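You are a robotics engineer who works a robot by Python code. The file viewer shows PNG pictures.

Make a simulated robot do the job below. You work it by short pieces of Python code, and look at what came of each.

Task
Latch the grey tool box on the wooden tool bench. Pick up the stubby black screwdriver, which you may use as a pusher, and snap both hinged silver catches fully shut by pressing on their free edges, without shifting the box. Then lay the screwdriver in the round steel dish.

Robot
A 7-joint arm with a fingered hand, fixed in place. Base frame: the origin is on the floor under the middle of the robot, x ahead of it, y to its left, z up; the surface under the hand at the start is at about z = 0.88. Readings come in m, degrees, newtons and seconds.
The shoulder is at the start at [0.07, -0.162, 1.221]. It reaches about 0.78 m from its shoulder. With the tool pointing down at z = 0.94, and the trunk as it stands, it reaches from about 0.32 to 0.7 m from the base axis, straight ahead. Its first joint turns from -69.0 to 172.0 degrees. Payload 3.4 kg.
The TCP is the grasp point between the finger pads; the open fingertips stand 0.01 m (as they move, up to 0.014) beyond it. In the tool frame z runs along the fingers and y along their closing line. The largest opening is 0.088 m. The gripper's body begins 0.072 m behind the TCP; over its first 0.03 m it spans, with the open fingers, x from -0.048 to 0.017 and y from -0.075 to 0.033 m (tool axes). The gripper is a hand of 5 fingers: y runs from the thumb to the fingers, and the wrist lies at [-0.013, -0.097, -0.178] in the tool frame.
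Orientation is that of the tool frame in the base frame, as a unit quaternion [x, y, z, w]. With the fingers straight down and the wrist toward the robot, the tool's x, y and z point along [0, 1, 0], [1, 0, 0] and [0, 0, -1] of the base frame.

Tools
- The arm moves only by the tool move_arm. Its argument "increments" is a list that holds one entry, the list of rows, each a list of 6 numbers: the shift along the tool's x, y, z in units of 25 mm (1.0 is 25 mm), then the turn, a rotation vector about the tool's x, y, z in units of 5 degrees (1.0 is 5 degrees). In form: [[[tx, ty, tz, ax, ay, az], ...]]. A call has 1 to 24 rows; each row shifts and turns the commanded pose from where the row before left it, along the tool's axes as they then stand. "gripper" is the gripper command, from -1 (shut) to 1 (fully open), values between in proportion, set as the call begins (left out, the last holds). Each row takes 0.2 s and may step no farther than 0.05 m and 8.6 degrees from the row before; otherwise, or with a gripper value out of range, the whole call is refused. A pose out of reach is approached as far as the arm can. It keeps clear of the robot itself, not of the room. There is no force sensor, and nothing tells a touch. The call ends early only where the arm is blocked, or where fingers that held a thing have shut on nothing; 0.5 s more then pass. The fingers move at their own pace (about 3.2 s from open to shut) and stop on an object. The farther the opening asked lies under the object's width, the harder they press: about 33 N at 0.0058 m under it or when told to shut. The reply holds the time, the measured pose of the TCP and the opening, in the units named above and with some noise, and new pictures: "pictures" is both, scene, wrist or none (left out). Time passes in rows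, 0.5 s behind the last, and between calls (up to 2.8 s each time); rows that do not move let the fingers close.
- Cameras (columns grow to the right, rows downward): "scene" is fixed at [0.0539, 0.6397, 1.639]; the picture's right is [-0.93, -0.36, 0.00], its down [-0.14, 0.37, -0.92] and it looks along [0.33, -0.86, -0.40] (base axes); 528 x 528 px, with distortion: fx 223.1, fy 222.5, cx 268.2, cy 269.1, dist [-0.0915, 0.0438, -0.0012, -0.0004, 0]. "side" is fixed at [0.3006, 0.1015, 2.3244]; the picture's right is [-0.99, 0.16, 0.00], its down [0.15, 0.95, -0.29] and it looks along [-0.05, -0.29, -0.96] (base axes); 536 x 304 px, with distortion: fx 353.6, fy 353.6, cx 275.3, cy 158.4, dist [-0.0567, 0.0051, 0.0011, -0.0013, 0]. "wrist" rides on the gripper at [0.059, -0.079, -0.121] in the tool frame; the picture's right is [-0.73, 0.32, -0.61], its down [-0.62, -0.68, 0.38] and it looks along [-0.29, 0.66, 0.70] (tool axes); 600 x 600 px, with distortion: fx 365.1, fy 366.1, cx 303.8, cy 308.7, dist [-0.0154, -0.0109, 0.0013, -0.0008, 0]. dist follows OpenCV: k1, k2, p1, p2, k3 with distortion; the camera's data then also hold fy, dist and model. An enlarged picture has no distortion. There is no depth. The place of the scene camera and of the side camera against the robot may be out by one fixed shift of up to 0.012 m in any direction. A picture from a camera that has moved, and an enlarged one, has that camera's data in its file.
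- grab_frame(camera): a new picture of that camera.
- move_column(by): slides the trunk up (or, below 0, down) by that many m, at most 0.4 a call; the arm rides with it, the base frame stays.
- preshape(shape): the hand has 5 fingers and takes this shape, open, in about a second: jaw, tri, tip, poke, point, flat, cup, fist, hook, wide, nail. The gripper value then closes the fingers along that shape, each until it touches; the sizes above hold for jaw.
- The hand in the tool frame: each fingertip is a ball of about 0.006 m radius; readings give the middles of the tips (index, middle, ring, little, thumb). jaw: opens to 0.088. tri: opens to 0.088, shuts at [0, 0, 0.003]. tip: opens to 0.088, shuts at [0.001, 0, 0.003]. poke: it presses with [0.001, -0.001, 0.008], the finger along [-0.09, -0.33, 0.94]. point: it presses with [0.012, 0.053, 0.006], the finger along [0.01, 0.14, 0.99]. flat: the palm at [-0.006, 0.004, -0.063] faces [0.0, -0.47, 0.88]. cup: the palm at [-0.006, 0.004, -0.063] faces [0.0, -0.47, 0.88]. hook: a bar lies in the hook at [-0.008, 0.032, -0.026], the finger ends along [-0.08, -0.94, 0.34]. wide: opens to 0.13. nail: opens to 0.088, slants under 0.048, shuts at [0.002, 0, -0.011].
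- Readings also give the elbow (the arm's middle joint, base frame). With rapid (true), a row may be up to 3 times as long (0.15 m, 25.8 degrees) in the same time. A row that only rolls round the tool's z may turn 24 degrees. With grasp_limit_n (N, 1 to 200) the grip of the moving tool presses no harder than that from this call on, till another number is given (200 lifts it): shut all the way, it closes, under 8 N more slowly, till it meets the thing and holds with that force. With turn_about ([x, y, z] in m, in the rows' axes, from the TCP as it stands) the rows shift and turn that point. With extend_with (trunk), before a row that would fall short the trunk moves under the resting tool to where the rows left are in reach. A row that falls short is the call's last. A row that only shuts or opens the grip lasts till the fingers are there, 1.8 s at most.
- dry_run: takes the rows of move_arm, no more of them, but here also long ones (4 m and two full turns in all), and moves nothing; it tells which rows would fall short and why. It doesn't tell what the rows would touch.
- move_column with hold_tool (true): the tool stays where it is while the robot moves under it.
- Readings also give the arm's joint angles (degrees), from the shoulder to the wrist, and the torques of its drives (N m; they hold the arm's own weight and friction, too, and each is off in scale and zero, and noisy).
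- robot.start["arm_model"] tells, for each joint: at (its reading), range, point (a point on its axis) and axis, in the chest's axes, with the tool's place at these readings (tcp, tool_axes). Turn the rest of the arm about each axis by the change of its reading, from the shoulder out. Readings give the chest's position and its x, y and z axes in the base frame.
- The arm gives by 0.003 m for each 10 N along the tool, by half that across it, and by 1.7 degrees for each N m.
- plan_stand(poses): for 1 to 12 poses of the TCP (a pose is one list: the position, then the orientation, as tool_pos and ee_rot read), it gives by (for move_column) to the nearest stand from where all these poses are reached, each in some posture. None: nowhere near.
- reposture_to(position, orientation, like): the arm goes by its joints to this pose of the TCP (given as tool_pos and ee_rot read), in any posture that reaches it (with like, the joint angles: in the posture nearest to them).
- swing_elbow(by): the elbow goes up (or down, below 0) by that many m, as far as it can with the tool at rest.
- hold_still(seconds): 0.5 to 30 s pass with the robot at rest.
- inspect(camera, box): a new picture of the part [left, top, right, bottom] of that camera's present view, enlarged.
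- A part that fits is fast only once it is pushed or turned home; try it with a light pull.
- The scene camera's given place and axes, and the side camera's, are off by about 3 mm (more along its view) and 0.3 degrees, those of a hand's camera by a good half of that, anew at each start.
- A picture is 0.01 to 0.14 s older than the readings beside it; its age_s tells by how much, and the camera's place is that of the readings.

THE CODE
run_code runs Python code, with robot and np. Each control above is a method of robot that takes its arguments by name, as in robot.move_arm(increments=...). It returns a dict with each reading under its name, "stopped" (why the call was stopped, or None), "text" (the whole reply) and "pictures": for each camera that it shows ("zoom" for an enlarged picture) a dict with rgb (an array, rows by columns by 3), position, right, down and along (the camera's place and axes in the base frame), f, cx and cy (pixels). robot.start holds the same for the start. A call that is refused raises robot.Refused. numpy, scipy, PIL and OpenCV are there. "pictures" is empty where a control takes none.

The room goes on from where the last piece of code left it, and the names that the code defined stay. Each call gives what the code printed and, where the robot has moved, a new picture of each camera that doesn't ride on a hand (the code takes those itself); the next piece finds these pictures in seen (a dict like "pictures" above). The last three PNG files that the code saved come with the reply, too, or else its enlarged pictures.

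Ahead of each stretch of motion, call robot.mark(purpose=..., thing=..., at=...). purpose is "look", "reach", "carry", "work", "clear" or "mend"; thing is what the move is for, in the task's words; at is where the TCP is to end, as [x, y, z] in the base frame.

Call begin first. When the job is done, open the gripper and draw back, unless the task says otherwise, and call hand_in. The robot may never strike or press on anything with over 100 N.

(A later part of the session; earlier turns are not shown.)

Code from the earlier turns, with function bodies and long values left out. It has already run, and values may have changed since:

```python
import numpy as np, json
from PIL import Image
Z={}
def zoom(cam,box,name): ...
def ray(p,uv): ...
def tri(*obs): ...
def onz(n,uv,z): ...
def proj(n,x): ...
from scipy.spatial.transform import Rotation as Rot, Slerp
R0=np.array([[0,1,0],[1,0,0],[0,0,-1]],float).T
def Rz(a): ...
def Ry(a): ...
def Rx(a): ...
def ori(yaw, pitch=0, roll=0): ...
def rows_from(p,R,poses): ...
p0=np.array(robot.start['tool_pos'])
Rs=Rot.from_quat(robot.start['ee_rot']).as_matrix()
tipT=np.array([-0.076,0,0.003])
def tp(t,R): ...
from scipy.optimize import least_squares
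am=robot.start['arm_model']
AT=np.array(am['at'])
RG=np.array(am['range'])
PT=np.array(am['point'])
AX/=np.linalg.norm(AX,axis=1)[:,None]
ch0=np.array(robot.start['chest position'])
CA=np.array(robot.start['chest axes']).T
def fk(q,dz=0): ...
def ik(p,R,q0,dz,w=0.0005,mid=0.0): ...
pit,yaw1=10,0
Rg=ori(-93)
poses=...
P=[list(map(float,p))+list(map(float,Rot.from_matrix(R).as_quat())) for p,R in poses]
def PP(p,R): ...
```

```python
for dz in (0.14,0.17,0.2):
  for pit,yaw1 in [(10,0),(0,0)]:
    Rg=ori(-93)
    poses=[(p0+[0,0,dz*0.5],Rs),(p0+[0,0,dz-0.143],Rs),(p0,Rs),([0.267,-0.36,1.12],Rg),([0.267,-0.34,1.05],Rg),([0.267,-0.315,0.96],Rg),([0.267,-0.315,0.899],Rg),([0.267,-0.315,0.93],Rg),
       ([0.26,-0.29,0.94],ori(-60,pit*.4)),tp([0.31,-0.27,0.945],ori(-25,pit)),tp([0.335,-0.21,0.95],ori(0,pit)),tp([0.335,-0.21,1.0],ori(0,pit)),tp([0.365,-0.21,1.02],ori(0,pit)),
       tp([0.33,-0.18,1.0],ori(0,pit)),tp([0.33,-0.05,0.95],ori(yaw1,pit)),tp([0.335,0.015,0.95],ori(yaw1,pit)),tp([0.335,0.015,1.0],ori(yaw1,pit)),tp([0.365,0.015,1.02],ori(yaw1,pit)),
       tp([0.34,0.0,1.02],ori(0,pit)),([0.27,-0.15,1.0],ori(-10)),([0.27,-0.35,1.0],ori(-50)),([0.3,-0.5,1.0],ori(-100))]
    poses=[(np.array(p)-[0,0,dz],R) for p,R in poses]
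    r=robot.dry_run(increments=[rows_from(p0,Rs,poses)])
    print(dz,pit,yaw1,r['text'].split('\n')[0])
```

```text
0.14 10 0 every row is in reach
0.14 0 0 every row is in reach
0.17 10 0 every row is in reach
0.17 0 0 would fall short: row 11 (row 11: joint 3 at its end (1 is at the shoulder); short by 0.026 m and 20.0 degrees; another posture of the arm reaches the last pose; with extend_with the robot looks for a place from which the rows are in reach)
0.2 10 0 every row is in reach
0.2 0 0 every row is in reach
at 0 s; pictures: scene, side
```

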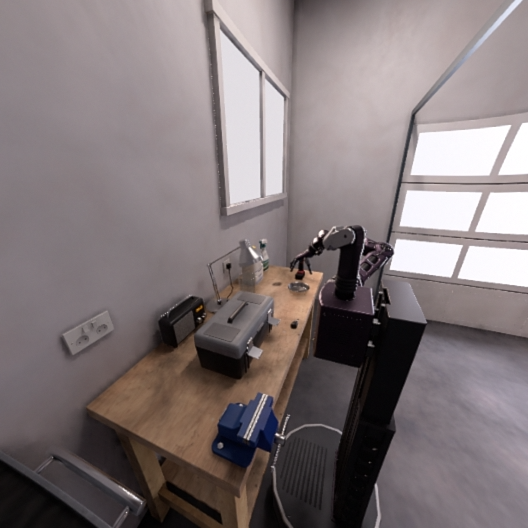

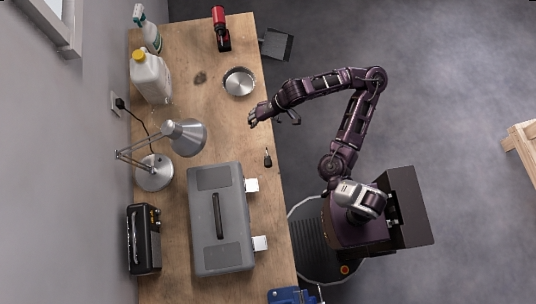

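```python
Z['side0']=robot.start['pictures']['side'];Z['scene0']=robot.start['pictures']['scene']
print('lamp rim centre',tri(('side0',(188,138)),('w0',(398,98))))
print('vice',[onz('side0',uv,z) for uv in [(270,290),(298,287),(320,287)] for z in (0.9,1.0)])
print('drill',[onz('side0',uv,z) for uv,z in [((218,52),0.88),((231,51),0.88),((220,30),1.08),((217,7),1.08)]])
zoom('scene',[195,225,295,325],'c_lamp')
zoom('side',[100,0,290,200],'s_lamp')
```

```text
lamp rim centre (array([ 0.5257, -0.3479,  1.2132]), [0.0001, 0.0001])
vice [array([0.3346, 0.1886, 0.9   ]), array([0.3322, 0.1825, 1.    ]), array([0.2275, 0.1948, 0.9   ]), array([0.2326, 0.1882, 1.    ]), array([0.1445, 0.2083, 0.9   ]), array([0.1554, 0.2008, 1.    ])]
drill [array([ 0.4173, -0.8935,  0.88  ]), array([ 0.3558, -0.889 ,  0.88  ]), array([ 0.3816, -0.861 ,  1.08  ]), array([ 0.3818, -0.9807,  1.08  ])]
c_lamp (528, 528, 3) {'position': array([0.0539, 0.6397, 1.639 ]), 'right': array([-0.9333, -0.3591,  0.    ]), 'down': array([-0.1422,  0.3697, -0.9182]), 'along': array([ 0.3297, -0.8569, -0.3962]), 'f': 1159.4, 'cx': 386.8, 'cy': 232.1, 'age_s': 0.063}
s_lamp (306, 536, 3) {'position': array([0.3006, 0.1015, 2.3244]), 'right': array([-0.9877,  0.1565,  0.    ]), 'down': array([ 0.1498,  0.9452, -0.2902]), 'along': array([-0.0454, -0.2866, -0.957 ]), 'f': 529.1, 'cx': 391.1, 'cy': 243.3, 'age_s': 0.094}
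at 0 s; pictures: c_lamp.png, s_lamp.png
```

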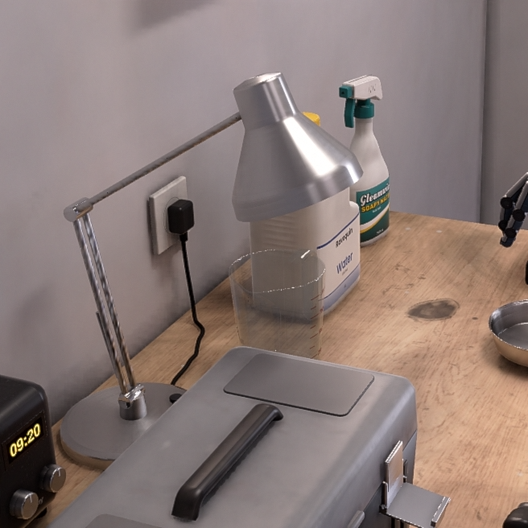

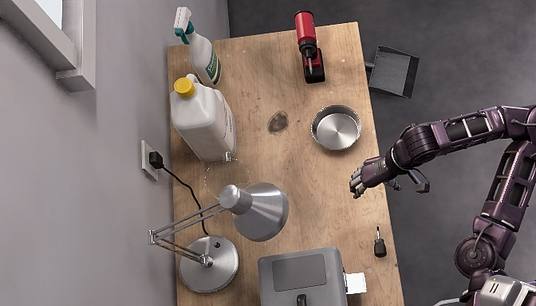

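```python
S={'p':p0.copy(),'R':Rs.copy(),'r':None}
def upd(r,show=True):
    S['r']=r;S['p']=np.array(r['tool_pos']);S['R']=Rot.from_quat(r['ee_rot']).as_matrix()
    if show: print('stopped:',r['stopped']);print(r['text'])
    return r
def interp(p,R,poses,step=0.03,ang=7.0):
    out=[]
    for w in poses:
        q,T=np.array(w[0],float),w[1];st=w[2] if len(w)>2 else step
        n=int(max(1,np.ceil(np.linalg.norm(q-p)/st-1e-6),np.ceil(np.degrees(Rot.from_matrix(R.T@T).magnitude())/ang-1e-6)))
        sl=Slerp([0,1],Rot.from_matrix([R,T]))
        for k in range(1,n+1): out.append((p+(q-p)*k/n,sl(k/n).as_matrix()))
        p,R=q,T
    return out
def save(p,name):
    Z[name]=p;Image.fromarray(np.asarray(p['rgb']).astype('uint8')).save(name+'.png')
def dry(poses,**k):
    print('dry:',robot.dry_run(increments=[rows_from(S['p'],S['R'],poses)])['text'].split('\n')[0])
def go(poses,**k):
    rows=rows_from(S['p'],S['R'],poses)
    r=upd(robot.move_arm(increments=[rows],**k))
    print('rows',len(rows),'err mm',((S['p']-poses[-1][0])*1000).round(1),'deg',Rot.from_matrix(poses[-1][1].T@S['R']).as_rotvec(degrees=True).round(2))
    return r
Rg=ori(-93)
robot.mark(purpose='reach',thing='stubby black screwdriver',at=[0.267,-0.316,0.899])
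upd(robot.move_column(by=0.15,hold_tool=True))
path=interp(S['p'],S['R'],[([0.267,-0.36,1.11],ori(-91),0.04),([0.267,-0.335,1.03],ori(-92),0.045),([0.267,-0.319,0.97],Rg,0.035),([0.267,-0.316,0.94],Rg,0.02)])
t=robot.dry_run(increments=[rows_from(S['p'],S['R'],path)])['text'];print(t)
if S['r']['stopped'] is None and t.startswith('every'):
    r=go(path,gripper=0.45,pictures='wrist');save(r['pictures']['wrist'],'w1')
```

```text
stopped: None
time_s: 2.7
tool_pos: [0.2651, -0.3707, 1.1847]
ee_rot: [0.707, 0.708, 0.002, -0.001]
gripper_width: 0.0875
shape: jaw
fingertips: [[0.0049, 0.0492, 0.0023], [-0.009, 0.0493, 0.0029], [-0.023, 0.0504, 0.0002], [-0.036, 0.048, -0.0163], [-0.0002, -0.0502, 0.0017]]
joint angles: [67.5, 127.2, -81.1, 142.6, 75.4, -38.7, 25.2]
joint torques: [-1.88, 5.31, 2.83, -0.02, -0.03, 0.33, -0.04]
elbow: [-0.0783, -0.4244, 1.4341]
trunk travel left (down, up): [-0.857, 0.083]
chest position: [-0.001, -0.0029, 1.3686]
chest axes: [[1.0, 0.0, 0.0007], [0.0, 1.0, 0.0023], [-0.0007, -0.0023, 1.0]]
every row is in reach
fingertips at the last pose, as now bent (base frame): [[0.316, -0.314, 0.939], [0.316, -0.328, 0.938], [0.316, -0.342, 0.941], [0.313, -0.355, 0.957], [0.217, -0.314, 0.94]]
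stopped: None
time_s: 5.4
tool_pos: [0.2671, -0.3161, 0.9411]
ee_rot: [0.724, 0.69, 0.001, 0.001]
gripper_width: 0.0623
shape: jaw
fingertips: [[0.005, 0.0381, 0.003], [-0.0094, 0.0382, 0.0028], [-0.0236, 0.0389, -0.0006], [-0.0358, 0.0407, -0.0113], [0.0, -0.0379, 0.0022]]
joint angles: [69.2, 82.9, -141.1, 125.5, -25.7, -46.9, 116.9]
joint torques: [4.33, 5.08, 1.26, 3.05, -0.3, -0.24, -0.03]
elbow: [0.114, -0.4673, 1.3313]
joints allow a turn about the tool's z of: [40.0, -40.0]
trunk travel left (down, up): [-0.857, 0.083]
chest position: [-0.0012, -0.0028, 1.3721]
chest axes: [[1.0, 0.0, 0.0002], [0.0, 1.0, 0.0023], [-0.0002, -0.0023, 1.0]]
rows 8 err mm [ 0.1 -0.1  1.1] deg [-0.16  0.   -0.25]
at 5 s; pictures: scene, side, w1.png
```

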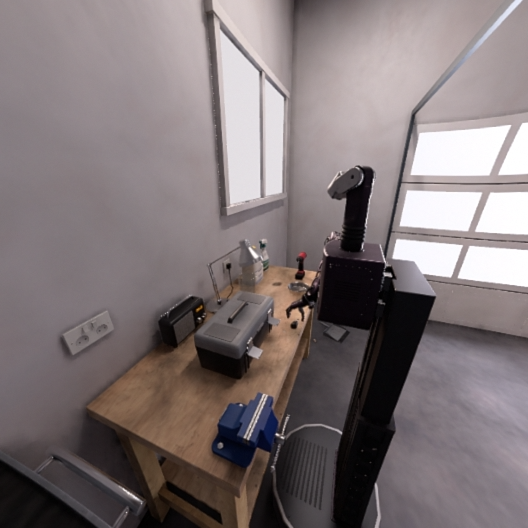

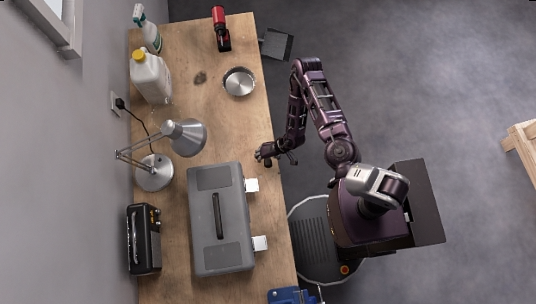

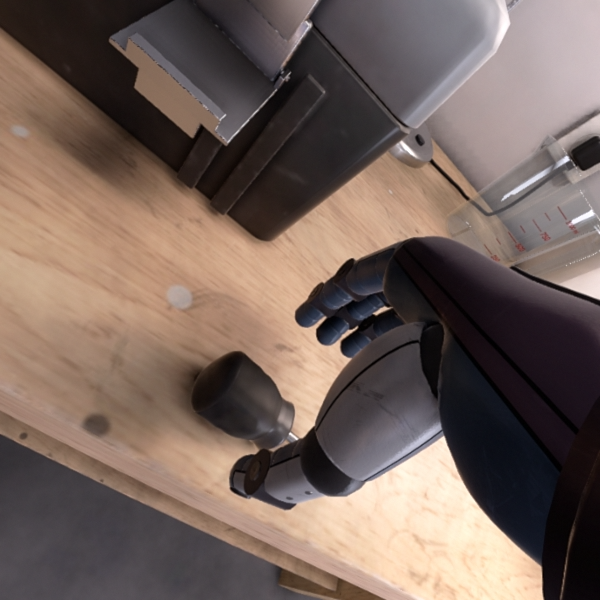

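```python
zoom('wrist',[100,0,300,200],'w1_c2')
zoom('wrist',[180,330,310,460],'w1_sd')
zoom('scene',[278,295,314,331],'c1_sd')
print('spot',tri(('w0',(49,359)),('w1',(179,297))))
```

```text
w1_c2 (600, 600, 3) {'position': array([ 0.1901, -0.253 ,  1.0618]), 'right': array([ 0.2834, -0.7406,  0.6092]), 'down': array([-0.7122, -0.588 , -0.3835]), 'along': array([ 0.6422, -0.3253, -0.6941]), 'f': 1045.5, 'cx': 605.8, 'cy': 911.1, 'age_s': 0.019}
w1_sd (600, 600, 3) {'position': array([ 0.1901, -0.253 ,  1.0618]), 'right': array([ 0.2834, -0.7406,  0.6092]), 'down': array([-0.7122, -0.588 , -0.3835]), 'along': array([ 0.6422, -0.3253, -0.6941]), 'f': 1679.1, 'cx': 570.9, 'cy': -97.0, 'age_s': 0.019}
c1_sd (528, 528, 3) {'position': array([0.0539, 0.6397, 1.639 ]), 'right': array([-0.9333, -0.3591,  0.    ]), 'down': array([-0.1422,  0.3697, -0.9182]), 'along': array([ 0.3297, -0.8569, -0.3962]), 'f': 3195.5, 'cx': -137.9, 'cy': -372.3, 'age_s': 0.08}
spot (array([ 0.309 , -0.2637,  0.8758]), [0.0004, 0.0004])
at 5 s; pictures: w1_c2.png, w1_sd.png, c1_sd.png
```

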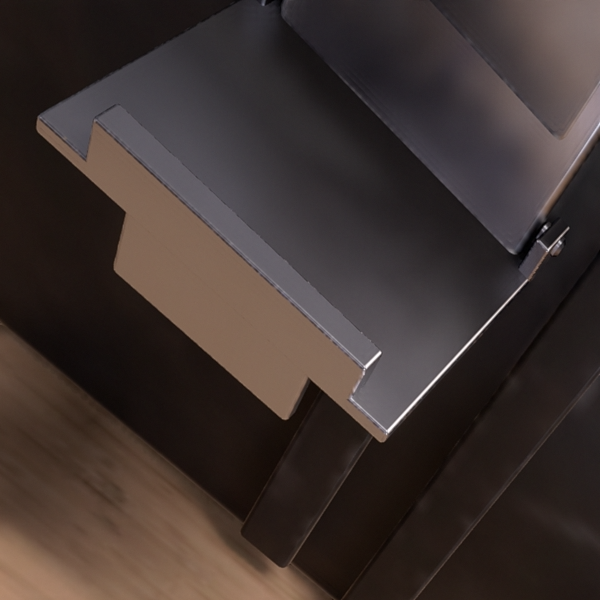

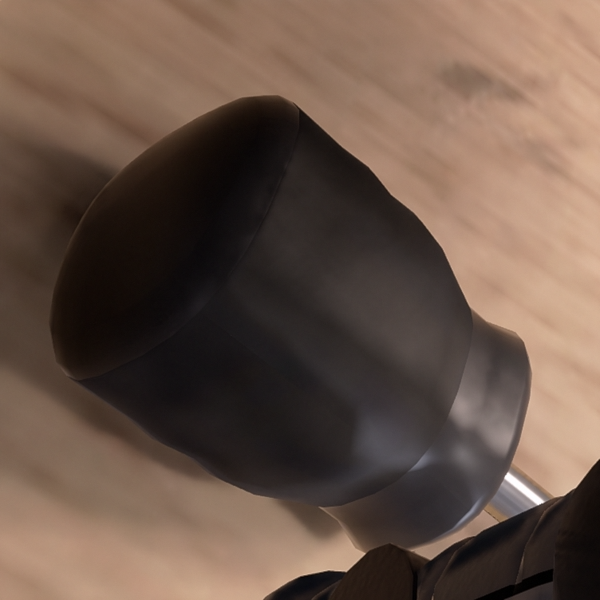

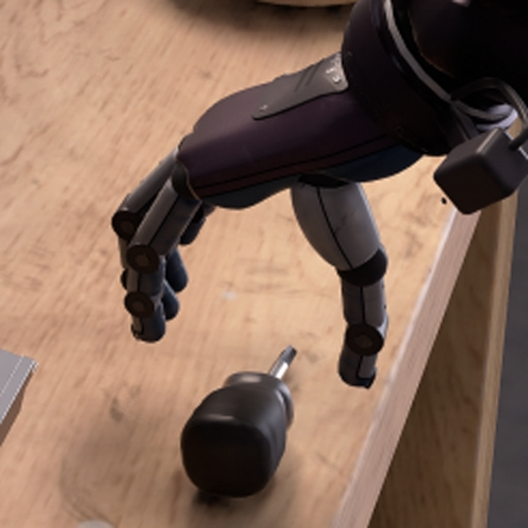

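```python
OBS={
'c2_free_far':[('c_c2',(369,291)),('s_c2',(340,83)),('w_c2',(221,537)),('w1_c2',(387,432))],
'c2_free_near':[('c_c2',(324,383)),('s_c2',(358,214)),('w1_c2',(38,116))],
'c2_hinge_far':[('c_c2',(249,246)),('s_c2',(223,94)),('w_c2',(394,381)),('w1_c2',(528,279))],
'c2_hinge_near':[('c_c2',(193,332)),('s_c2',(240,227)),('w_c2',(160,211))],
'c2_lip_far':[('w_c2',(191,507)),('w1_c2',(365,367))],
'c2_lip_far_in':[('w_c2',(208,491)),('w1_c2',(381,351)),('s_c2',(333,96))],
'c2_lip_near_in':[('w_c2',(10,357)),('w1_c2',(117,104))],
'c2_tab_far':[('w_c2',(164,517)),('w1_c2',(286,420))],
'c2_tab_near':[('w_c2',(30,427)),('w1_c2',(114,270))],
'c2_pin_far':[('w_c2',(414,361)),('w1_c2',(557,248))],
'c2_ear_far':[('w_c2',(425,346)),('w1_c2',(569,227))],
'c2_keeper_far':[('c_c2',(233,132)),('s_c2',(207,84)),('w_c2',(420,216))],
'c2_keeper_near':[('c_c2',(193,190)),('s_c2',(220,184)),('w_c2',(230,78))],
'c2_keeperlow_far':[('w_c2',(383,313)),('w1_c2',(558,136))],
'rib':[('w_c2',(312,518)),('w1_c2',(284,568))],
'spot':[('c_c2',(428,462)),('s_c2',(380,67)),('w0',(49,359)),('w1',(179,297))],
'spot_d':[('c_sd',(326,425)),('s_sd',(312,220)),('w1',(96,424))],
'spot3':[('c_box',(275,334)),('w1',(20,131))],
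'spot2':[('c_dish',(481,397)),('s_dish',(449,188))],
'tip':[('c_sd',(314,197)),('w_sd',(531,468)),('s_sd2',(252,52))],
'dish':[('c_dish',(262,322)),('s_dish',(265,186)),('w_dish',(246,286))],
'c1_free_near':[('c_c1',(318,399)),('s_c1',(363,217))],
'c1_free_far':[('c_c1',(388,265)),('s_c1',(342,73))],
'c1_hinge_near':[('c_c1',(165,332)),('s_c1',(240,235))],
'c1_hinge_far':[('c_c1',(244,204)),('s_c1',(221,90))],
}
def camid(p):
    if abs(p['position'][2]-1.639)<1e-3: return 0
    if abs(p['position'][2]-2.3244)<1e-3: return 1
    return 2
CAL=np.zeros((3,6))
def corr(p,cal=None):
    c=(CAL if cal is None else cal)[camid(p)]
    B=np.array([p['right'],p['down'],p['along']]).T
    B2=B@Rot.from_rotvec(c[3:]).as_matrix()
    q=dict(p);q['position']=np.array(p['position'])+B@c[:3];q['right'],q['down'],q['along']=B2.T
    return q
def bundle(OBS):
    names=list(OBS);X0=np.array([tri(*OBS[n])[0] for n in names])
    L=[]
    for i,n in enumerate(names):
        for c,uv in OBS[n]:
            p=Z[c];o,d=ray(p,uv);B=np.array([p['right'],p['down'],p['along']]).T
            L.append((i,camid(p),o,B,np.linalg.solve(B,d)))
    def f(v):
        cal=v[:18].reshape(3,6);X=v[18:].reshape(-1,3);Rc=Rot.from_rotvec(cal[:,3:]).as_matrix();res=[]
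        for i,k,o,B,dc in L:
            oo=o+B@cal[k,:3];d=B@Rc[k]@dc;w=X[i]-oo
            res+=list(np.cross(d,w)/(0.0007 if k<2 else 0.0005))
        res+=list((cal/np.array([[.006]*3+[.005]*3,[.006]*3+[.005]*3,[.0015]*3+[.003]*3])).ravel())
        return np.array(res)
    s=least_squares(f,np.r_[np.zeros(18),X0.ravel()],loss='soft_l1',x_scale=0.001)
    print('cost',s.cost);return s.x[:18].reshape(3,6),dict(zip(names,s.x[18:].reshape(-1,3)))
CAL,XP=bundle(OBS)
print((CAL*1000).round(1))
for n in XP: print(n,XP[n].round(4))
```

```text
cost 8.833142404261949
[[ 2.1 -0.7  0.3 -0.7  1.9 -0.3]
 [-1.4 -2.6 -0.6 -1.  -0.3 -2.5]
 [-0.4 -0.3  0.  -2.9 -4.8 -1.2]]
c2_free_far [ 0.3219 -0.2376  0.9671]
c2_free_near [ 0.3215 -0.1852  0.967 ]
c2_hinge_far [ 0.3667 -0.2378  0.9752]
c2_hinge_near [ 0.367  -0.1854  0.9746]
c2_lip_far [ 0.321  -0.2313  0.973 ]
c2_lip_far_in [ 0.3251 -0.2312  0.9738]
c2_lip_near_in [ 0.3247 -0.192   0.974 ]
c2_tab_far [ 0.3232 -0.2256  0.9559]
c2_tab_near [ 0.3232 -0.198   0.9558]
c2_pin_far [ 0.3705 -0.2384  0.9806]
c2_ear_far [ 0.3735 -0.238   0.983 ]
c2_keeper_far [ 0.3698 -0.23    1.0259]
c2_keeper_near [ 0.3696 -0.1923  1.0253]
c2_keeperlow_far [ 0.3678 -0.2304  0.9934]
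rib [ 0.371  -0.2299  0.8867]
spot [ 0.3056 -0.2629  0.8792]
spot_d [ 0.2292 -0.266   0.8794]
spot3 [ 0.3317 -0.1497  0.8791]
spot2 [ 0.2313 -0.6906  0.8786]
tip [ 0.2642 -0.3871  0.8859]
dish [ 0.3403 -0.7024  0.8908]
c1_free_near [0.3215 0.0391 0.9662]
c1_free_far [ 0.3218 -0.0134  0.9666]
c1_hinge_near [0.367  0.0389 0.9737]
c1_hinge_far [ 0.3669 -0.0135  0.974 ]
at 5 s; pictures: none, as the robot has not moved
```

```python
import cv2
def C(n): return corr(Z[n])
def tric(*obs): return tri(*[(C(n),uv) for n,uv in obs])
print('band',tric(('w_sd',(469,428)),('s_sd2',(254,85)),('c_sd',(305,211))))
print('tip',tric(('w_sd',(531,469)),('s_sd2',(252,52)),('c_sd',(314,197))))
print('collar',tric(('w_sd',(346,341)),('w1_sd',(450,448)),('s_sd2',(261,150)),('c_sd',(279,254))))
print('butt ring',tric(('w_sd',(167,220)),('w1_sd',(185,240)),('s_sd2',(271,238)),('c_sd',(251,299))))
def overlay(names,fn,out):
    ims=[]
    for n in names:
        im=np.ascontiguousarray(np.asarray(Z[n]['rgb']).astype('uint8'))
        im=(255*(im/255.)**0.7).astype('uint8')
        for pts,col in fn():
            uv=np.array([proj(C(n),x) for x in pts])
            cv2.polylines(im,[(uv*16).round().astype('int32')],False,col,1,cv2.LINE_AA,4)
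        c=np.zeros((600,600,3),'uint8');c[:im.shape[0],:im.shape[1]]=im;ims.append(c)
    if len(ims)==4: im=np.vstack([np.hstack(ims[:2]),np.hstack(ims[2:])])
    else: im=np.hstack(ims)
    Image.fromarray(im).save(out+'.png')
```

```text
band (array([ 0.2645, -0.3714,  0.8897]), [0.0, 0.0008, 0.0008])
tip (array([ 0.2641, -0.3872,  0.8858]), [0.0005, 0.0003, 0.0002])
collar (array([ 0.2665, -0.3422,  0.8905]), [0.0008, 0.0013, 0.0001, 0.0007])
butt ring (array([ 0.2675, -0.3013,  0.8981]), [0.0005, 0.0004, 0.001, 0.0005])
at 5 s; pictures: none, as the robot has not moved
```

```python
def sd_model(tip,d):
    d=np.array(d)/np.linalg.norm(d);e1=np.cross(d,[0,0,1.]);e1/=np.linalg.norm(e1);e2=np.cross(d,e1)
    th=np.linspace(0,2*np.pi,40);out=[([np.array(tip),np.array(tip)-d*0.094],(0,255,0))]
    for s,r in [(0.001,0.001),(0.0155,0.0029),(0.0425,0.014),(0.066,0.0172),(0.086,0.0175)]:
        out.append(([np.array(tip)-d*s+r*(np.cos(t)*e1+np.sin(t)*e2) for t in th],(255,255,0)))
    return out
tip0=np.array([0.2641,-0.3872,0.8862]);d0=tip0-np.array([0.2675,-0.3013,0.897])
overlay(['w_sd','w1_sd','s_sd2','c_sd'],lambda:sd_model(tip0,d0),'ov')
print(d0/np.linalg.norm(d0))
```

```text
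[-0.03924148 -0.99142454 -0.12464942]
at 5 s; pictures: ov.png
```

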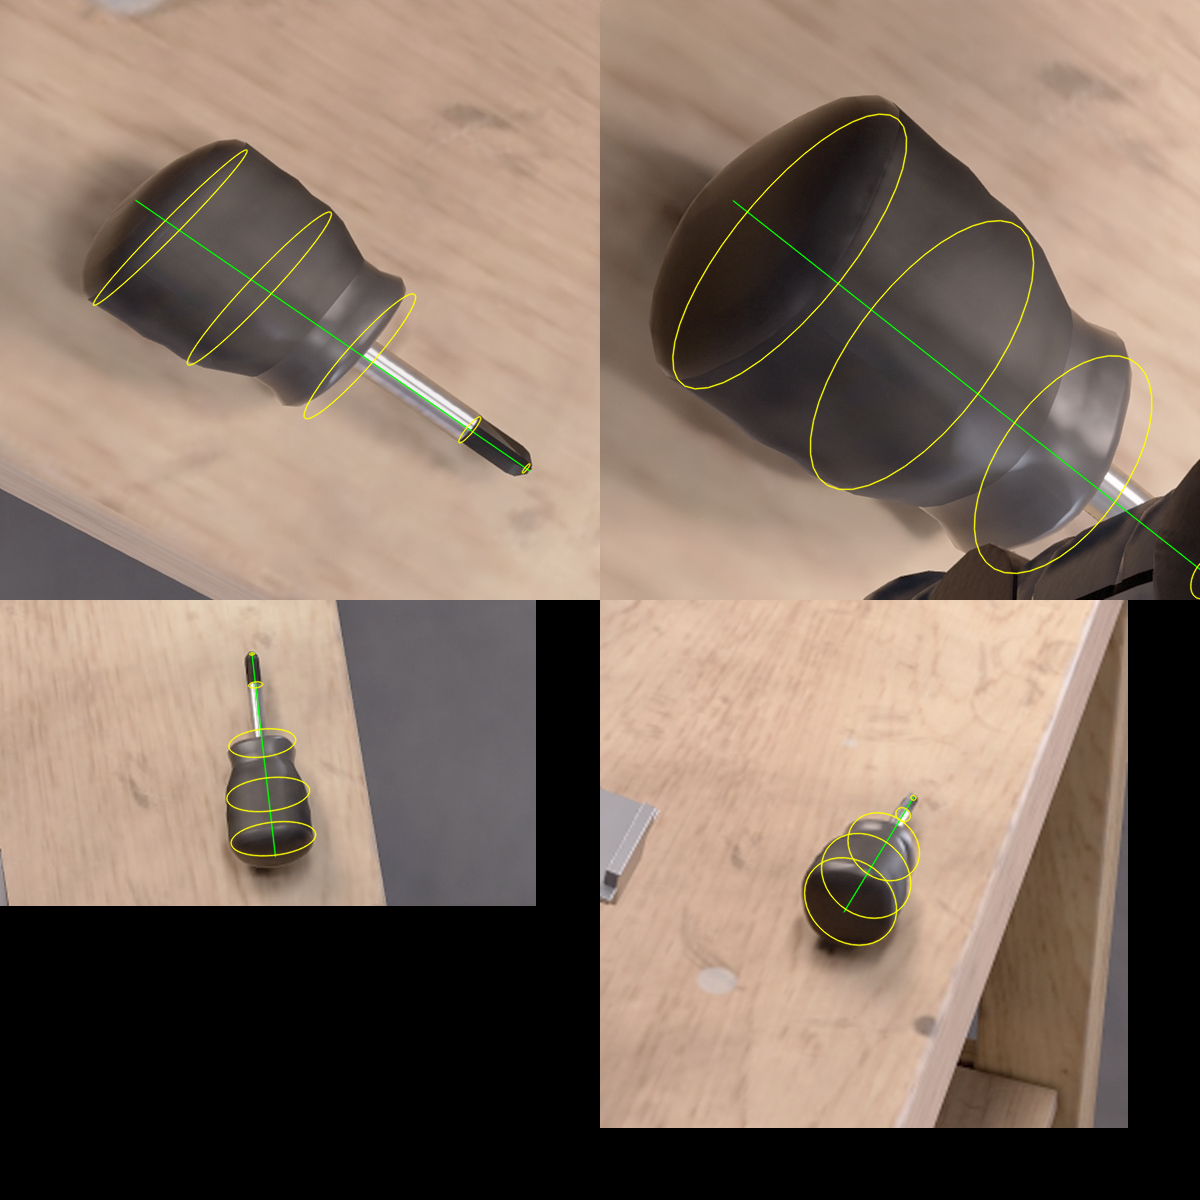

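```python
Rg=ori(-92.3);pg=np.array([0.267,-0.3135,0.896])
tipT=Rg.T@(tip0-pg);print(tipT)
for pit in (7,10,15):
    poses=[(pg,Rg),(pg+[0,0,0.03],Rg),
       ([0.26,-0.29,0.94],ori(-60,pit*.4)),tp([0.305,-0.26,0.942],ori(-25,pit)),tp([0.331,-0.2115,0.945],ori(0,pit)),tp([0.329,-0.2115,0.995],ori(0,pit)),tp([0.365,-0.2115,1.022],ori(0,pit)),
       tp([0.33,-0.18,1.0],ori(0,pit)),tp([0.33,-0.05,0.945],ori(0,pit)),tp([0.331,0.013,0.945],ori(0,pit)),tp([0.329,0.013,0.995],ori(0,pit)),tp([0.365,0.013,1.022],ori(0,pit)),
       tp([0.34,0.0,1.02],ori(0,pit)),([0.27,-0.15,1.0],ori(-10)),([0.27,-0.35,1.0],ori(-50)),([0.3,-0.5,1.0],ori(-100))]
    dry(poses)
```

```text
[-7.37570091e-02  6.00493638e-05  9.80000000e-03]
dry: every row is in reach
dry: every row is in reach
dry: every row is in reach
at 5 s; pictures: scene, side
```

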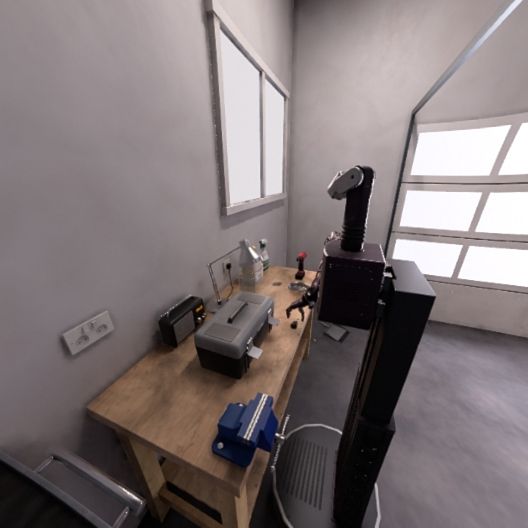

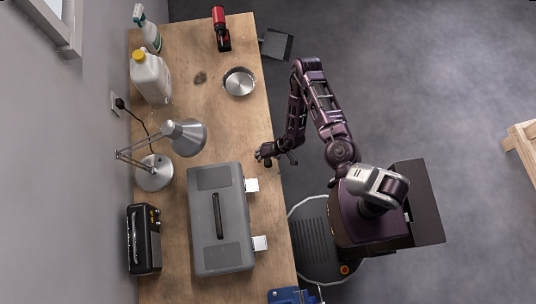

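```python
robot.mark(purpose='reach',thing='stubby black screwdriver',at=[float(x) for x in pg])
path=[(np.array([0.267,-0.3145,0.922]),Rg),(np.array([0.267,-0.3137,0.906]),Rg),(pg,Rg)]
r=go(path,gripper=0.2)
r=upd(robot.move_arm(increments=[[[0]*6]],gripper=-1,pictures='wrist'));save(r['pictures']['wrist'],'w2')
zoom('scene',[278,303,314,339],'c2_sd')
zoom('side',[232,135,304,177],'s2_sd')
```

```text
stopped: None
time_s: 6.5
tool_pos: [0.2659, -0.3143, 0.8966]
ee_rot: [0.721, 0.692, -0.003, 0.0]
gripper_width: 0.0518
shape: jaw
fingertips: [[0.0056, 0.0324, 0.0032], [-0.0093, 0.0324, 0.003], [-0.0235, 0.0328, 0.0003], [-0.0364, 0.0353, -0.0106], [0.0004, -0.0323, 0.0021]]
joint angles: [55.4, 75.2, -132.9, 116.8, -30.7, -48.3, 124.9]
joint torques: [4.41, 6.54, 0.85, 2.65, -0.25, -0.34, -0.03]
elbow: [0.1408, -0.4528, 1.2981]
joints allow a turn about the tool's z of: [40.0, -40.0]
trunk travel left (down, up): [-0.857, 0.083]
chest position: [0.0002, -0.0031, 1.3696]
chest axes: [[1.0, 0.0, 0.0001], [0.0, 1.0, 0.0023], [-0.0001, -0.0023, 1.0]]
rows 3 err mm [-1.1 -0.8  0.6] deg [ 0.24 -0.25  0.05]
stopped: None
time_s: 8.3
tool_pos: [0.2657, -0.3147, 0.8968]
ee_rot: [0.722, 0.692, -0.003, 0.0]
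gripper_width: 0.0217
shape: jaw
fingertips: [[0.0119, 0.0174, 0.0032], [-0.0087, 0.0177, 0.0032], [-0.0221, 0.0179, 0.0014], [-0.0362, 0.0148, -0.01], [0.0022, -0.0206, 0.003]]
joint angles: [55.5, 75.2, -132.9, 116.9, -30.7, -48.3, 124.8]
joint torques: [5.16, 6.82, 0.88, 3.31, -0.32, -0.18, -0.01]
elbow: [0.1408, -0.4528, 1.2981]
joints allow a turn about the tool's z of: [40.0, -40.0]
trunk travel left (down, up): [-0.857, 0.083]
chest position: [0.0001, -0.0033, 1.3696]
chest axes: [[1.0, -0.0001, 0.0001], [0.0001, 1.0, 0.0024], [-0.0001, -0.0024, 1.0]]
c2_sd (528, 528, 3) {'position': array([0.0539, 0.6397, 1.639 ]), 'right': array([-0.9333, -0.3591,  0.    ]), 'down': array([-0.1422,  0.3697, -0.9182]), 'along': array([ 0.3297, -0.8569, -0.3962]), 'f': 3187.7, 'cx': -137.6, 'cy': -487.0, 'age_s': 0.066}
s2_sd (306, 536, 3) {'position': array([0.3006, 0.1015, 2.3244]), 'right': array([-0.9877,  0.1565,  0.    ]), 'down': array([ 0.1498,  0.9452, -0.2902]), 'along': array([-0.0454, -0.2866, -0.957 ]), 'f': 2576.6, 'cx': 321.2, 'cy': 170.7, 'age_s': 0.097}
at 8 s; pictures: scene, side, w2.png, c2_sd.png, s2_sd.png
```

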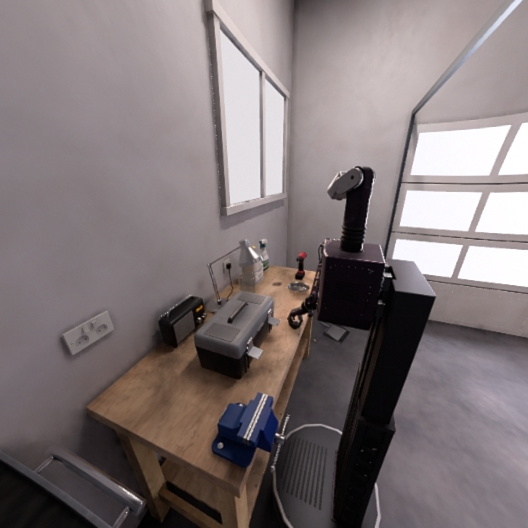

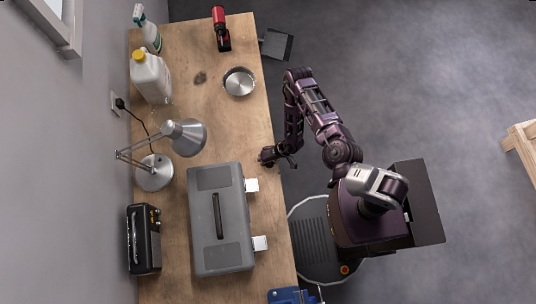

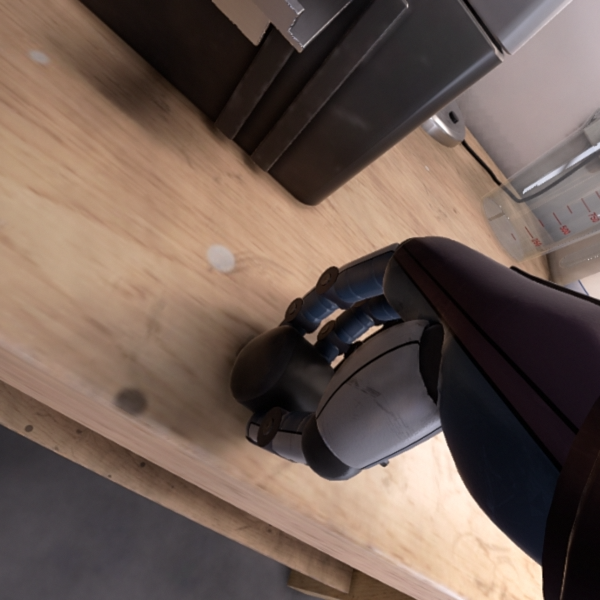

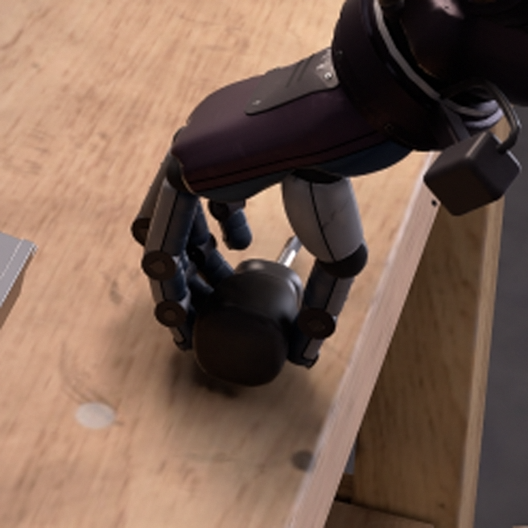

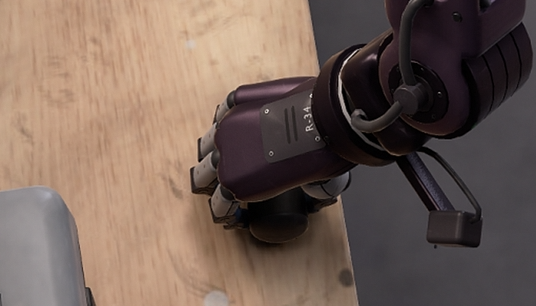

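```python
zoom('wrist',[215,295,415,495],'w2_sd')
zoom('wrist',[340,410,440,510],'w2_tip')
overlay(['w2_sd','w2_tip','s2_sd','c2_sd'],lambda:sd_model(tip0,d0),'ov')
```

```text
w2_sd (600, 600, 3) {'position': array([ 0.1891, -0.2518,  1.018 ]), 'right': array([ 0.2955, -0.7353,  0.6098]), 'down': array([-0.7094, -0.5964, -0.3755]), 'along': array([ 0.6398, -0.3216, -0.698 ]), 'f': 1089.5, 'cx': 265.9, 'cy': 41.8, 'age_s': 0.039}
w2_tip (600, 600, 3) {'position': array([ 0.1891, -0.2518,  1.018 ]), 'right': array([ 0.2955, -0.7353,  0.6098]), 'down': array([-0.7094, -0.5964, -0.3755]), 'along': array([ 0.6398, -0.3216, -0.698 ]), 'f': 2164.9, 'cx': -215.1, 'cy': -599.3, 'age_s': 0.039}
at 8 s; pictures: w2_sd.png, w2_tip.png, ov.png
```

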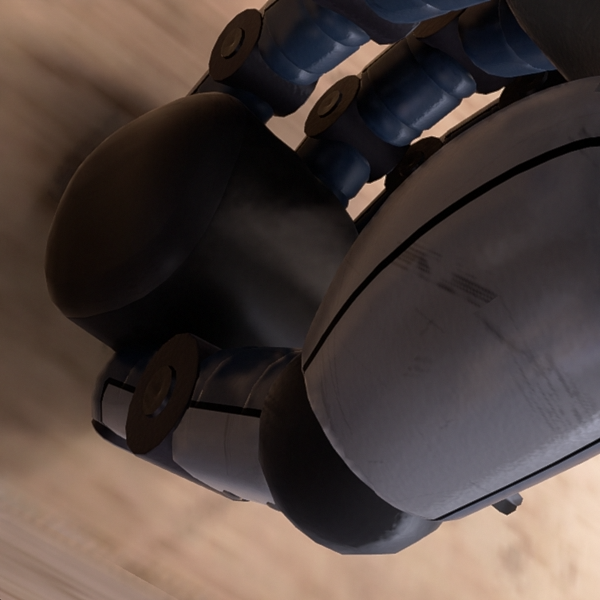

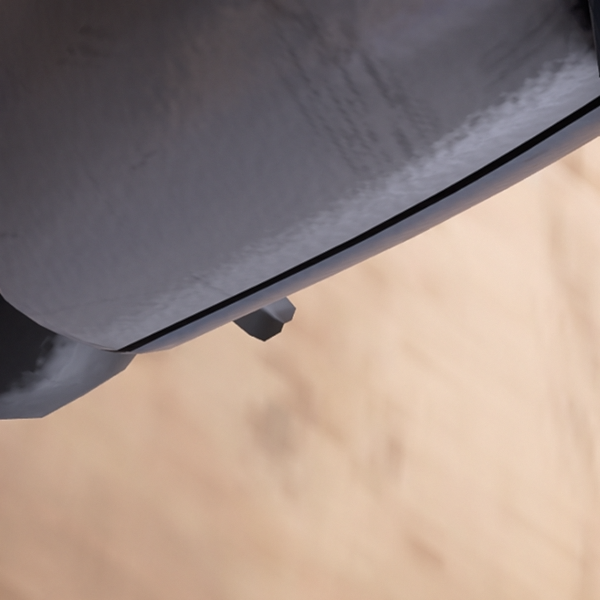

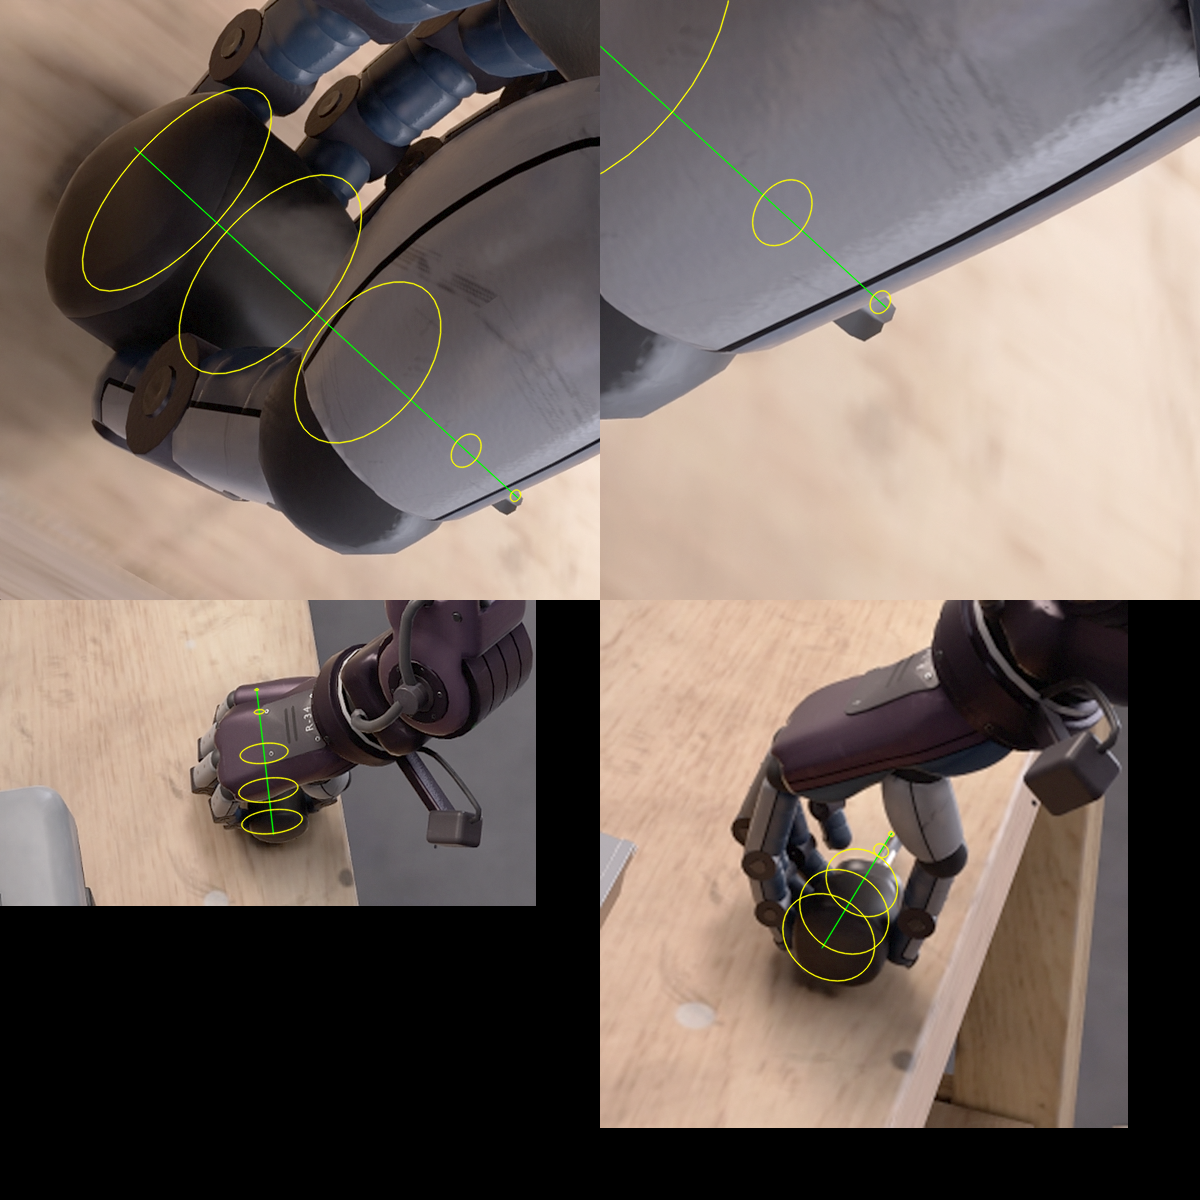

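```python
tipT=np.array([-0.0725,-0.001,0.0105])
PIT=12
Rp=ori(0,PIT)
pe=np.array([0.311,-0.2115,0.945])-Rp@tipT
print(pe)
def bez(P,t):
    P=[np.array(x,float) for x in P]
    while len(P)>1: P=[a*(1-t)+b*t for a,b in zip(P[:-1],P[1:])]
    return P[0]
ps=S['p'].copy()
path=[(ps+[0,0,0.008],S['R']),(ps+[-0.001,0.001,0.02],ori(-90,1))]
N=13
for k in range(1,N+1):
    t=k/N;s=0.75*t+0.25*(3*t*t-2*t**3)
    path.append((bez([path[1][0],[0.255,-0.305,0.945],[0.236,-0.26,0.942],pe],s),ori(-90*(1-s),1+(PIT-1)*s)))
rows=np.array(rows_from(S['p'],S['R'],path));print(np.linalg.norm(rows[:,3:],axis=1).max()*5)
t=robot.dry_run(increments=[rows.tolist()])['text'];print(t)
if t.startswith('every'):
    robot.mark(purpose='carry',thing='stubby black screwdriver, to the right silver catch',at=[float(x) for x in pe])
    r=go(path,pictures='wrist');save(r['pictures']['wrist'],'w3')
    zoom('scene',[264,298,310,344],'c3')
    zoom('side',[232,165,304,207],'s3')
```

```text
[ 0.23790123 -0.2105      0.94019695]
7.84117147913719
every row is in reach
fingertips at the last pose, as now bent (base frame): [[0.228, -0.192, 0.934], [0.249, -0.192, 0.938], [0.261, -0.192, 0.944], [0.273, -0.195, 0.957], [0.238, -0.231, 0.936]]
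stopped: None
time_s: 12.0
tool_pos: [0.2396, -0.2121, 0.9389]
ee_rot: [0.002, 0.994, 0.002, 0.107]
gripper_width: 0.0198
shape: jaw
fingertips: [[0.0141, 0.0128, 0.0017], [-0.0075, 0.017, 0.0029], [-0.0219, 0.0222, 0.0009], [-0.0362, 0.0148, -0.01], [-0.006, -0.0221, 0.0024]]
joint angles: [79.1, 73.4, -147.9, 122.5, -13.2, -3.5, 30.5]
joint torques: [6.31, 2.66, 1.4, 3.71, 0.07, 0.27, -0.02]
elbow: [0.166, -0.455, 1.3291]
joints allow a turn about the tool's z of: [0.0, 0.0]
trunk travel left (down, up): [-0.857, 0.083]
chest position: [-0.0008, -0.0029, 1.3709]
chest axes: [[1.0, 0.0, 0.0001], [0.0, 1.0, 0.0023], [-0.0001, -0.0023, 1.0]]
rows 15 err mm [ 1.7 -1.6 -1.3] deg [-0.2  -0.29  0.25]
c3 (528, 528, 3) {'position': array([0.0539, 0.6397, 1.639 ]), 'right': array([-0.9333, -0.3591,  0.    ]), 'down': array([-0.1422,  0.3697, -0.9182]), 'along': array([ 0.3297, -0.8569, -0.3962]), 'f': 2500.3, 'cx': 49.8, 'cy': -325.6, 'age_s': 0.087}
s3 (306, 536, 3) {'position': array([0.3006, 0.1015, 2.3244]), 'right': array([-0.9877,  0.1565,  0.    ]), 'down': array([ 0.1498,  0.9452, -0.2902]), 'along': array([-0.0454, -0.2866, -0.957 ]), 'f': 2571.3, 'cx': 321.0, 'cy': -47.9, 'age_s': 0.118}
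at 12 s; pictures: scene, side, w3.png, c3.png, s3.png
```

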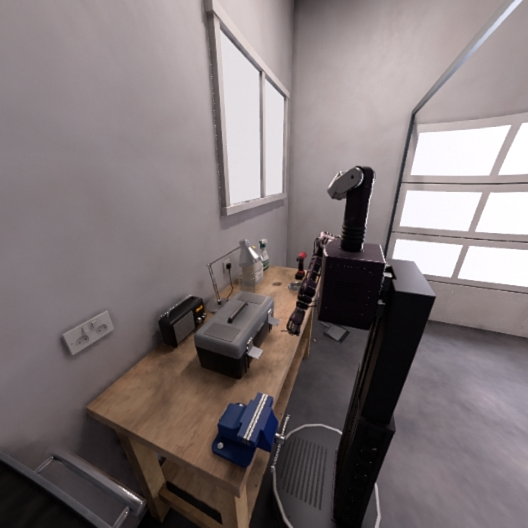

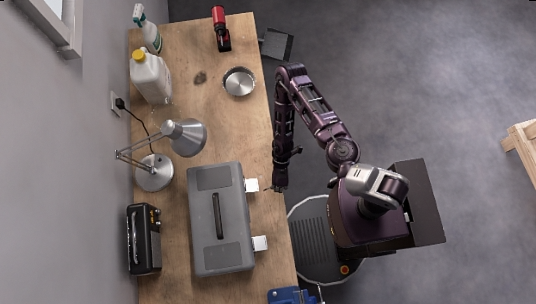

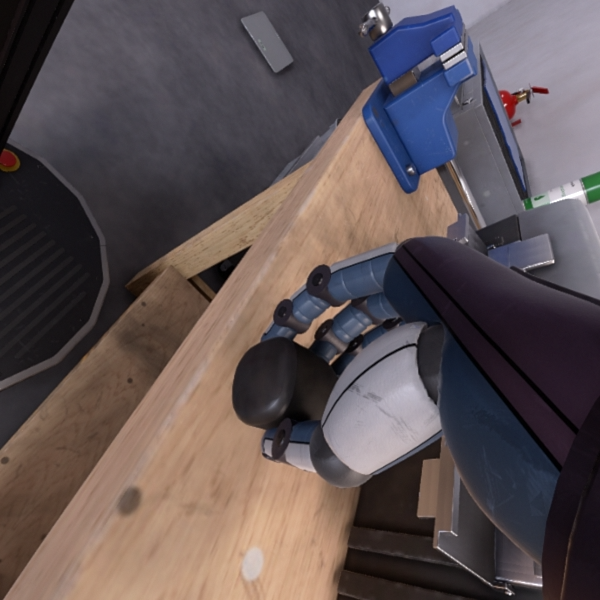

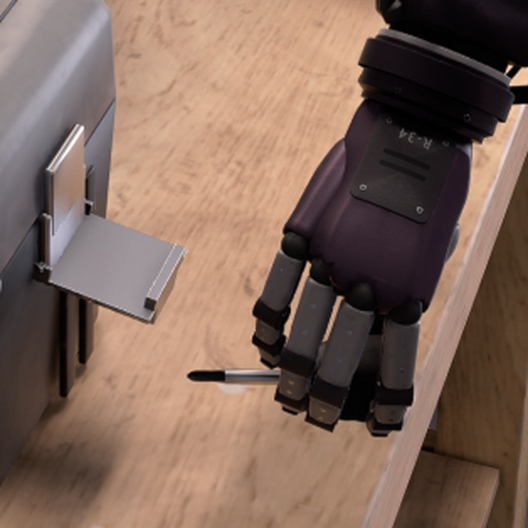

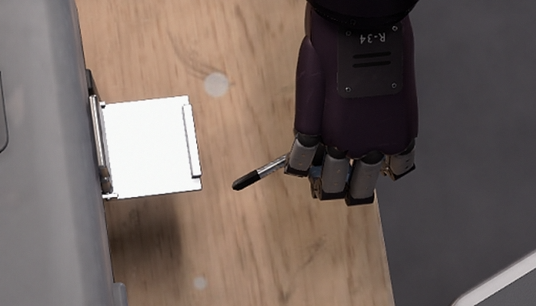

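```python
t1=tric(('c3',(187,376)),('s3',(232,187)));b1=tric(('c3',(224,376.5)),('s3',(258,175)));b2=tric(('c3',(270,377)),('s3',(287,160)))
print(t1,b1,b2)
print('tool',S['R'].T@(t1[0]-S['p']),S['R'].T@(b1[0]-S['p']))
r=robot.grab_frame(camera='wrist');print(r['text'])
zoom('scene',[272,315,304,347],'c3b')
zoom('side',[250,172,302,202],'s3b')
zoom('wrist',[215,295,415,495],'w3_sd')
```

```text
(array([ 0.3055, -0.1897,  0.9386]), [0.0, 0.0]) (array([ 0.2903, -0.1939,  0.9395]), [0.0001, 0.0001]) (array([ 0.2726, -0.2   ,  0.9398]), [0.0009, 0.0009])
tool [-0.06422718  0.02263225  0.01439826] [-0.04958557  0.01838233  0.01026893]
taken
c3b (528, 528, 3) {'position': array([0.0539, 0.6397, 1.639 ]), 'right': array([-0.9333, -0.3591,  0.    ]), 'down': array([-0.1422,  0.3697, -0.9182]), 'along': array([ 0.3297, -0.8569, -0.3962]), 'f': 3195.5, 'cx': -23.3, 'cy': -634.3, 'age_s': 0.087}
s3b (306, 536, 3) {'position': array([0.3006, 0.1015, 2.3244]), 'right': array([-0.9877,  0.1565,  0.    ]), 'down': array([ 0.1498,  0.9452, -0.2902]), 'along': array([-0.0454, -0.2866, -0.957 ]), 'f': 3598.4, 'cx': 260.9, 'cy': -138.2, 'age_s': 0.118}
w3_sd (600, 600, 3) {'position': array([ 0.1578, -0.2895,  1.0453]), 'right': array([0.5814, 0.3155, 0.7499]), 'down': array([ 0.6874, -0.6836, -0.2453]), 'along': array([ 0.4353,  0.6581, -0.6144]), 'f': 1089.5, 'cx': 265.9, 'cy': 41.8, 'age_s': 0.027}
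at 12 s; pictures: c3b.png, s3b.png, w3_sd.png
```

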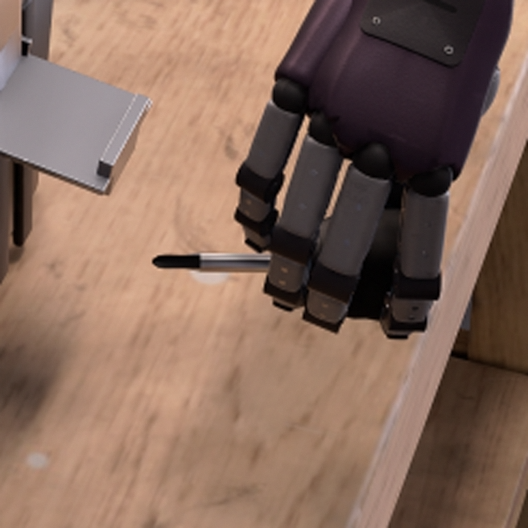

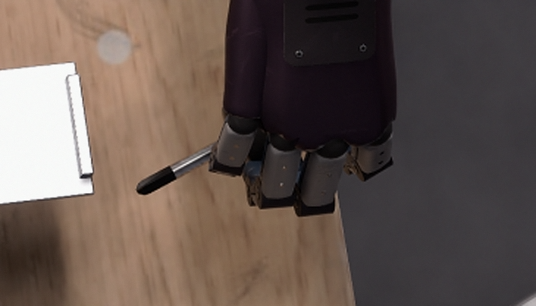

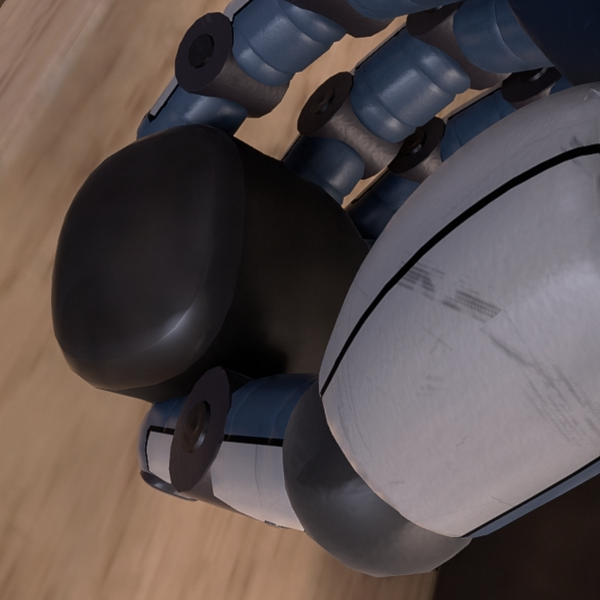

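```python
upd(robot.hold_still(seconds=0.7))
zoom('scene',[272,315,304,347],'c4b')
zoom('side',[250,172,302,202],'s4b')
print(tric(('c3b',(152,261)),('s3b',(136,190))),tric(('c3b',(200,261.5)),('s3b',(173,172))))
tipT=np.array([-0.0642,0.0226,0.0144])
for yaw,pit in [(-19,12),(-19,17),(-12,12)]:
    Rp=Ry(-pit)@ori(yaw)
    poses=[tp([0.315,-0.2115,0.942],Rp),tp([0.333,-0.2115,0.946],Rp),tp([0.329,-0.2115,0.995],Rp),tp([0.365,-0.2115,1.022],Rp),
       tp([0.33,-0.18,1.0],Rp),tp([0.33,-0.05,0.945],Rp),tp([0.331,0.013,0.945],Rp),tp([0.329,0.013,0.995],Rp),tp([0.365,0.013,1.022],Rp),
       tp([0.34,0.0,1.02],Rp),([0.27,-0.15,1.0],ori(-25)),([0.27,-0.35,1.0],ori(-50)),([0.3,-0.5,1.0],ori(-100))]
    dry(poses)
```

```text
stopped: None
time_s: 12.7
tool_pos: [0.2397, -0.212, 0.9389]
ee_rot: [0.003, 0.994, 0.002, 0.107]
gripper_width: 0.0204
shape: jaw
fingertips: [[0.0067, 0.0189, 0.0039], [-0.0075, 0.017, 0.0029], [-0.0221, 0.0173, -0.0004], [-0.0362, 0.0148, -0.01], [0.0043, -0.0203, 0.0015]]
joint angles: [79.1, 73.4, -147.8, 122.5, -13.2, -3.5, 30.6]
joint torques: [5.34, 2.47, 1.28, 3.41, -0.03, 0.33, 0.01]
elbow: [0.1659, -0.4549, 1.3297]
trunk travel left (down, up): [-0.857, 0.083]
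chest position: [-0.0006, -0.0028, 1.3709]
chest axes: [[1.0, 0.0, 0.0], [0.0, 1.0, 0.0022], [0.0, -0.0022, 1.0]]
c4b (528, 528, 3) {'position': array([0.0539, 0.6397, 1.639 ]), 'right': array([-0.9333, -0.3591,  0.    ]), 'down': array([-0.1422,  0.3697, -0.9182]), 'along': array([ 0.3297, -0.8569, -0.3962]), 'f': 3195.5, 'cx': -23.3, 'cy': -634.3, 'age_s': 0.122}
s4b (306, 536, 3) {'position': array([0.3006, 0.1015, 2.3244]), 'right': array([-0.9877,  0.1565,  0.    ]), 'down': array([ 0.1498,  0.9452, -0.2902]), 'along': array([-0.0454, -0.2866, -0.957 ]), 'f': 3598.4, 'cx': 260.9, 'cy': -138.2, 'age_s': 0.085}
(array([ 0.3056, -0.1898,  0.939 ]), [0.0, 0.0]) (array([ 0.2902, -0.1945,  0.9397]), [0.0, 0.0])
dry: every row is in reach
dry: every row is in reach
dry: every row is in reach
at 13 s; pictures: scene, side, c4b.png, s4b.png
```

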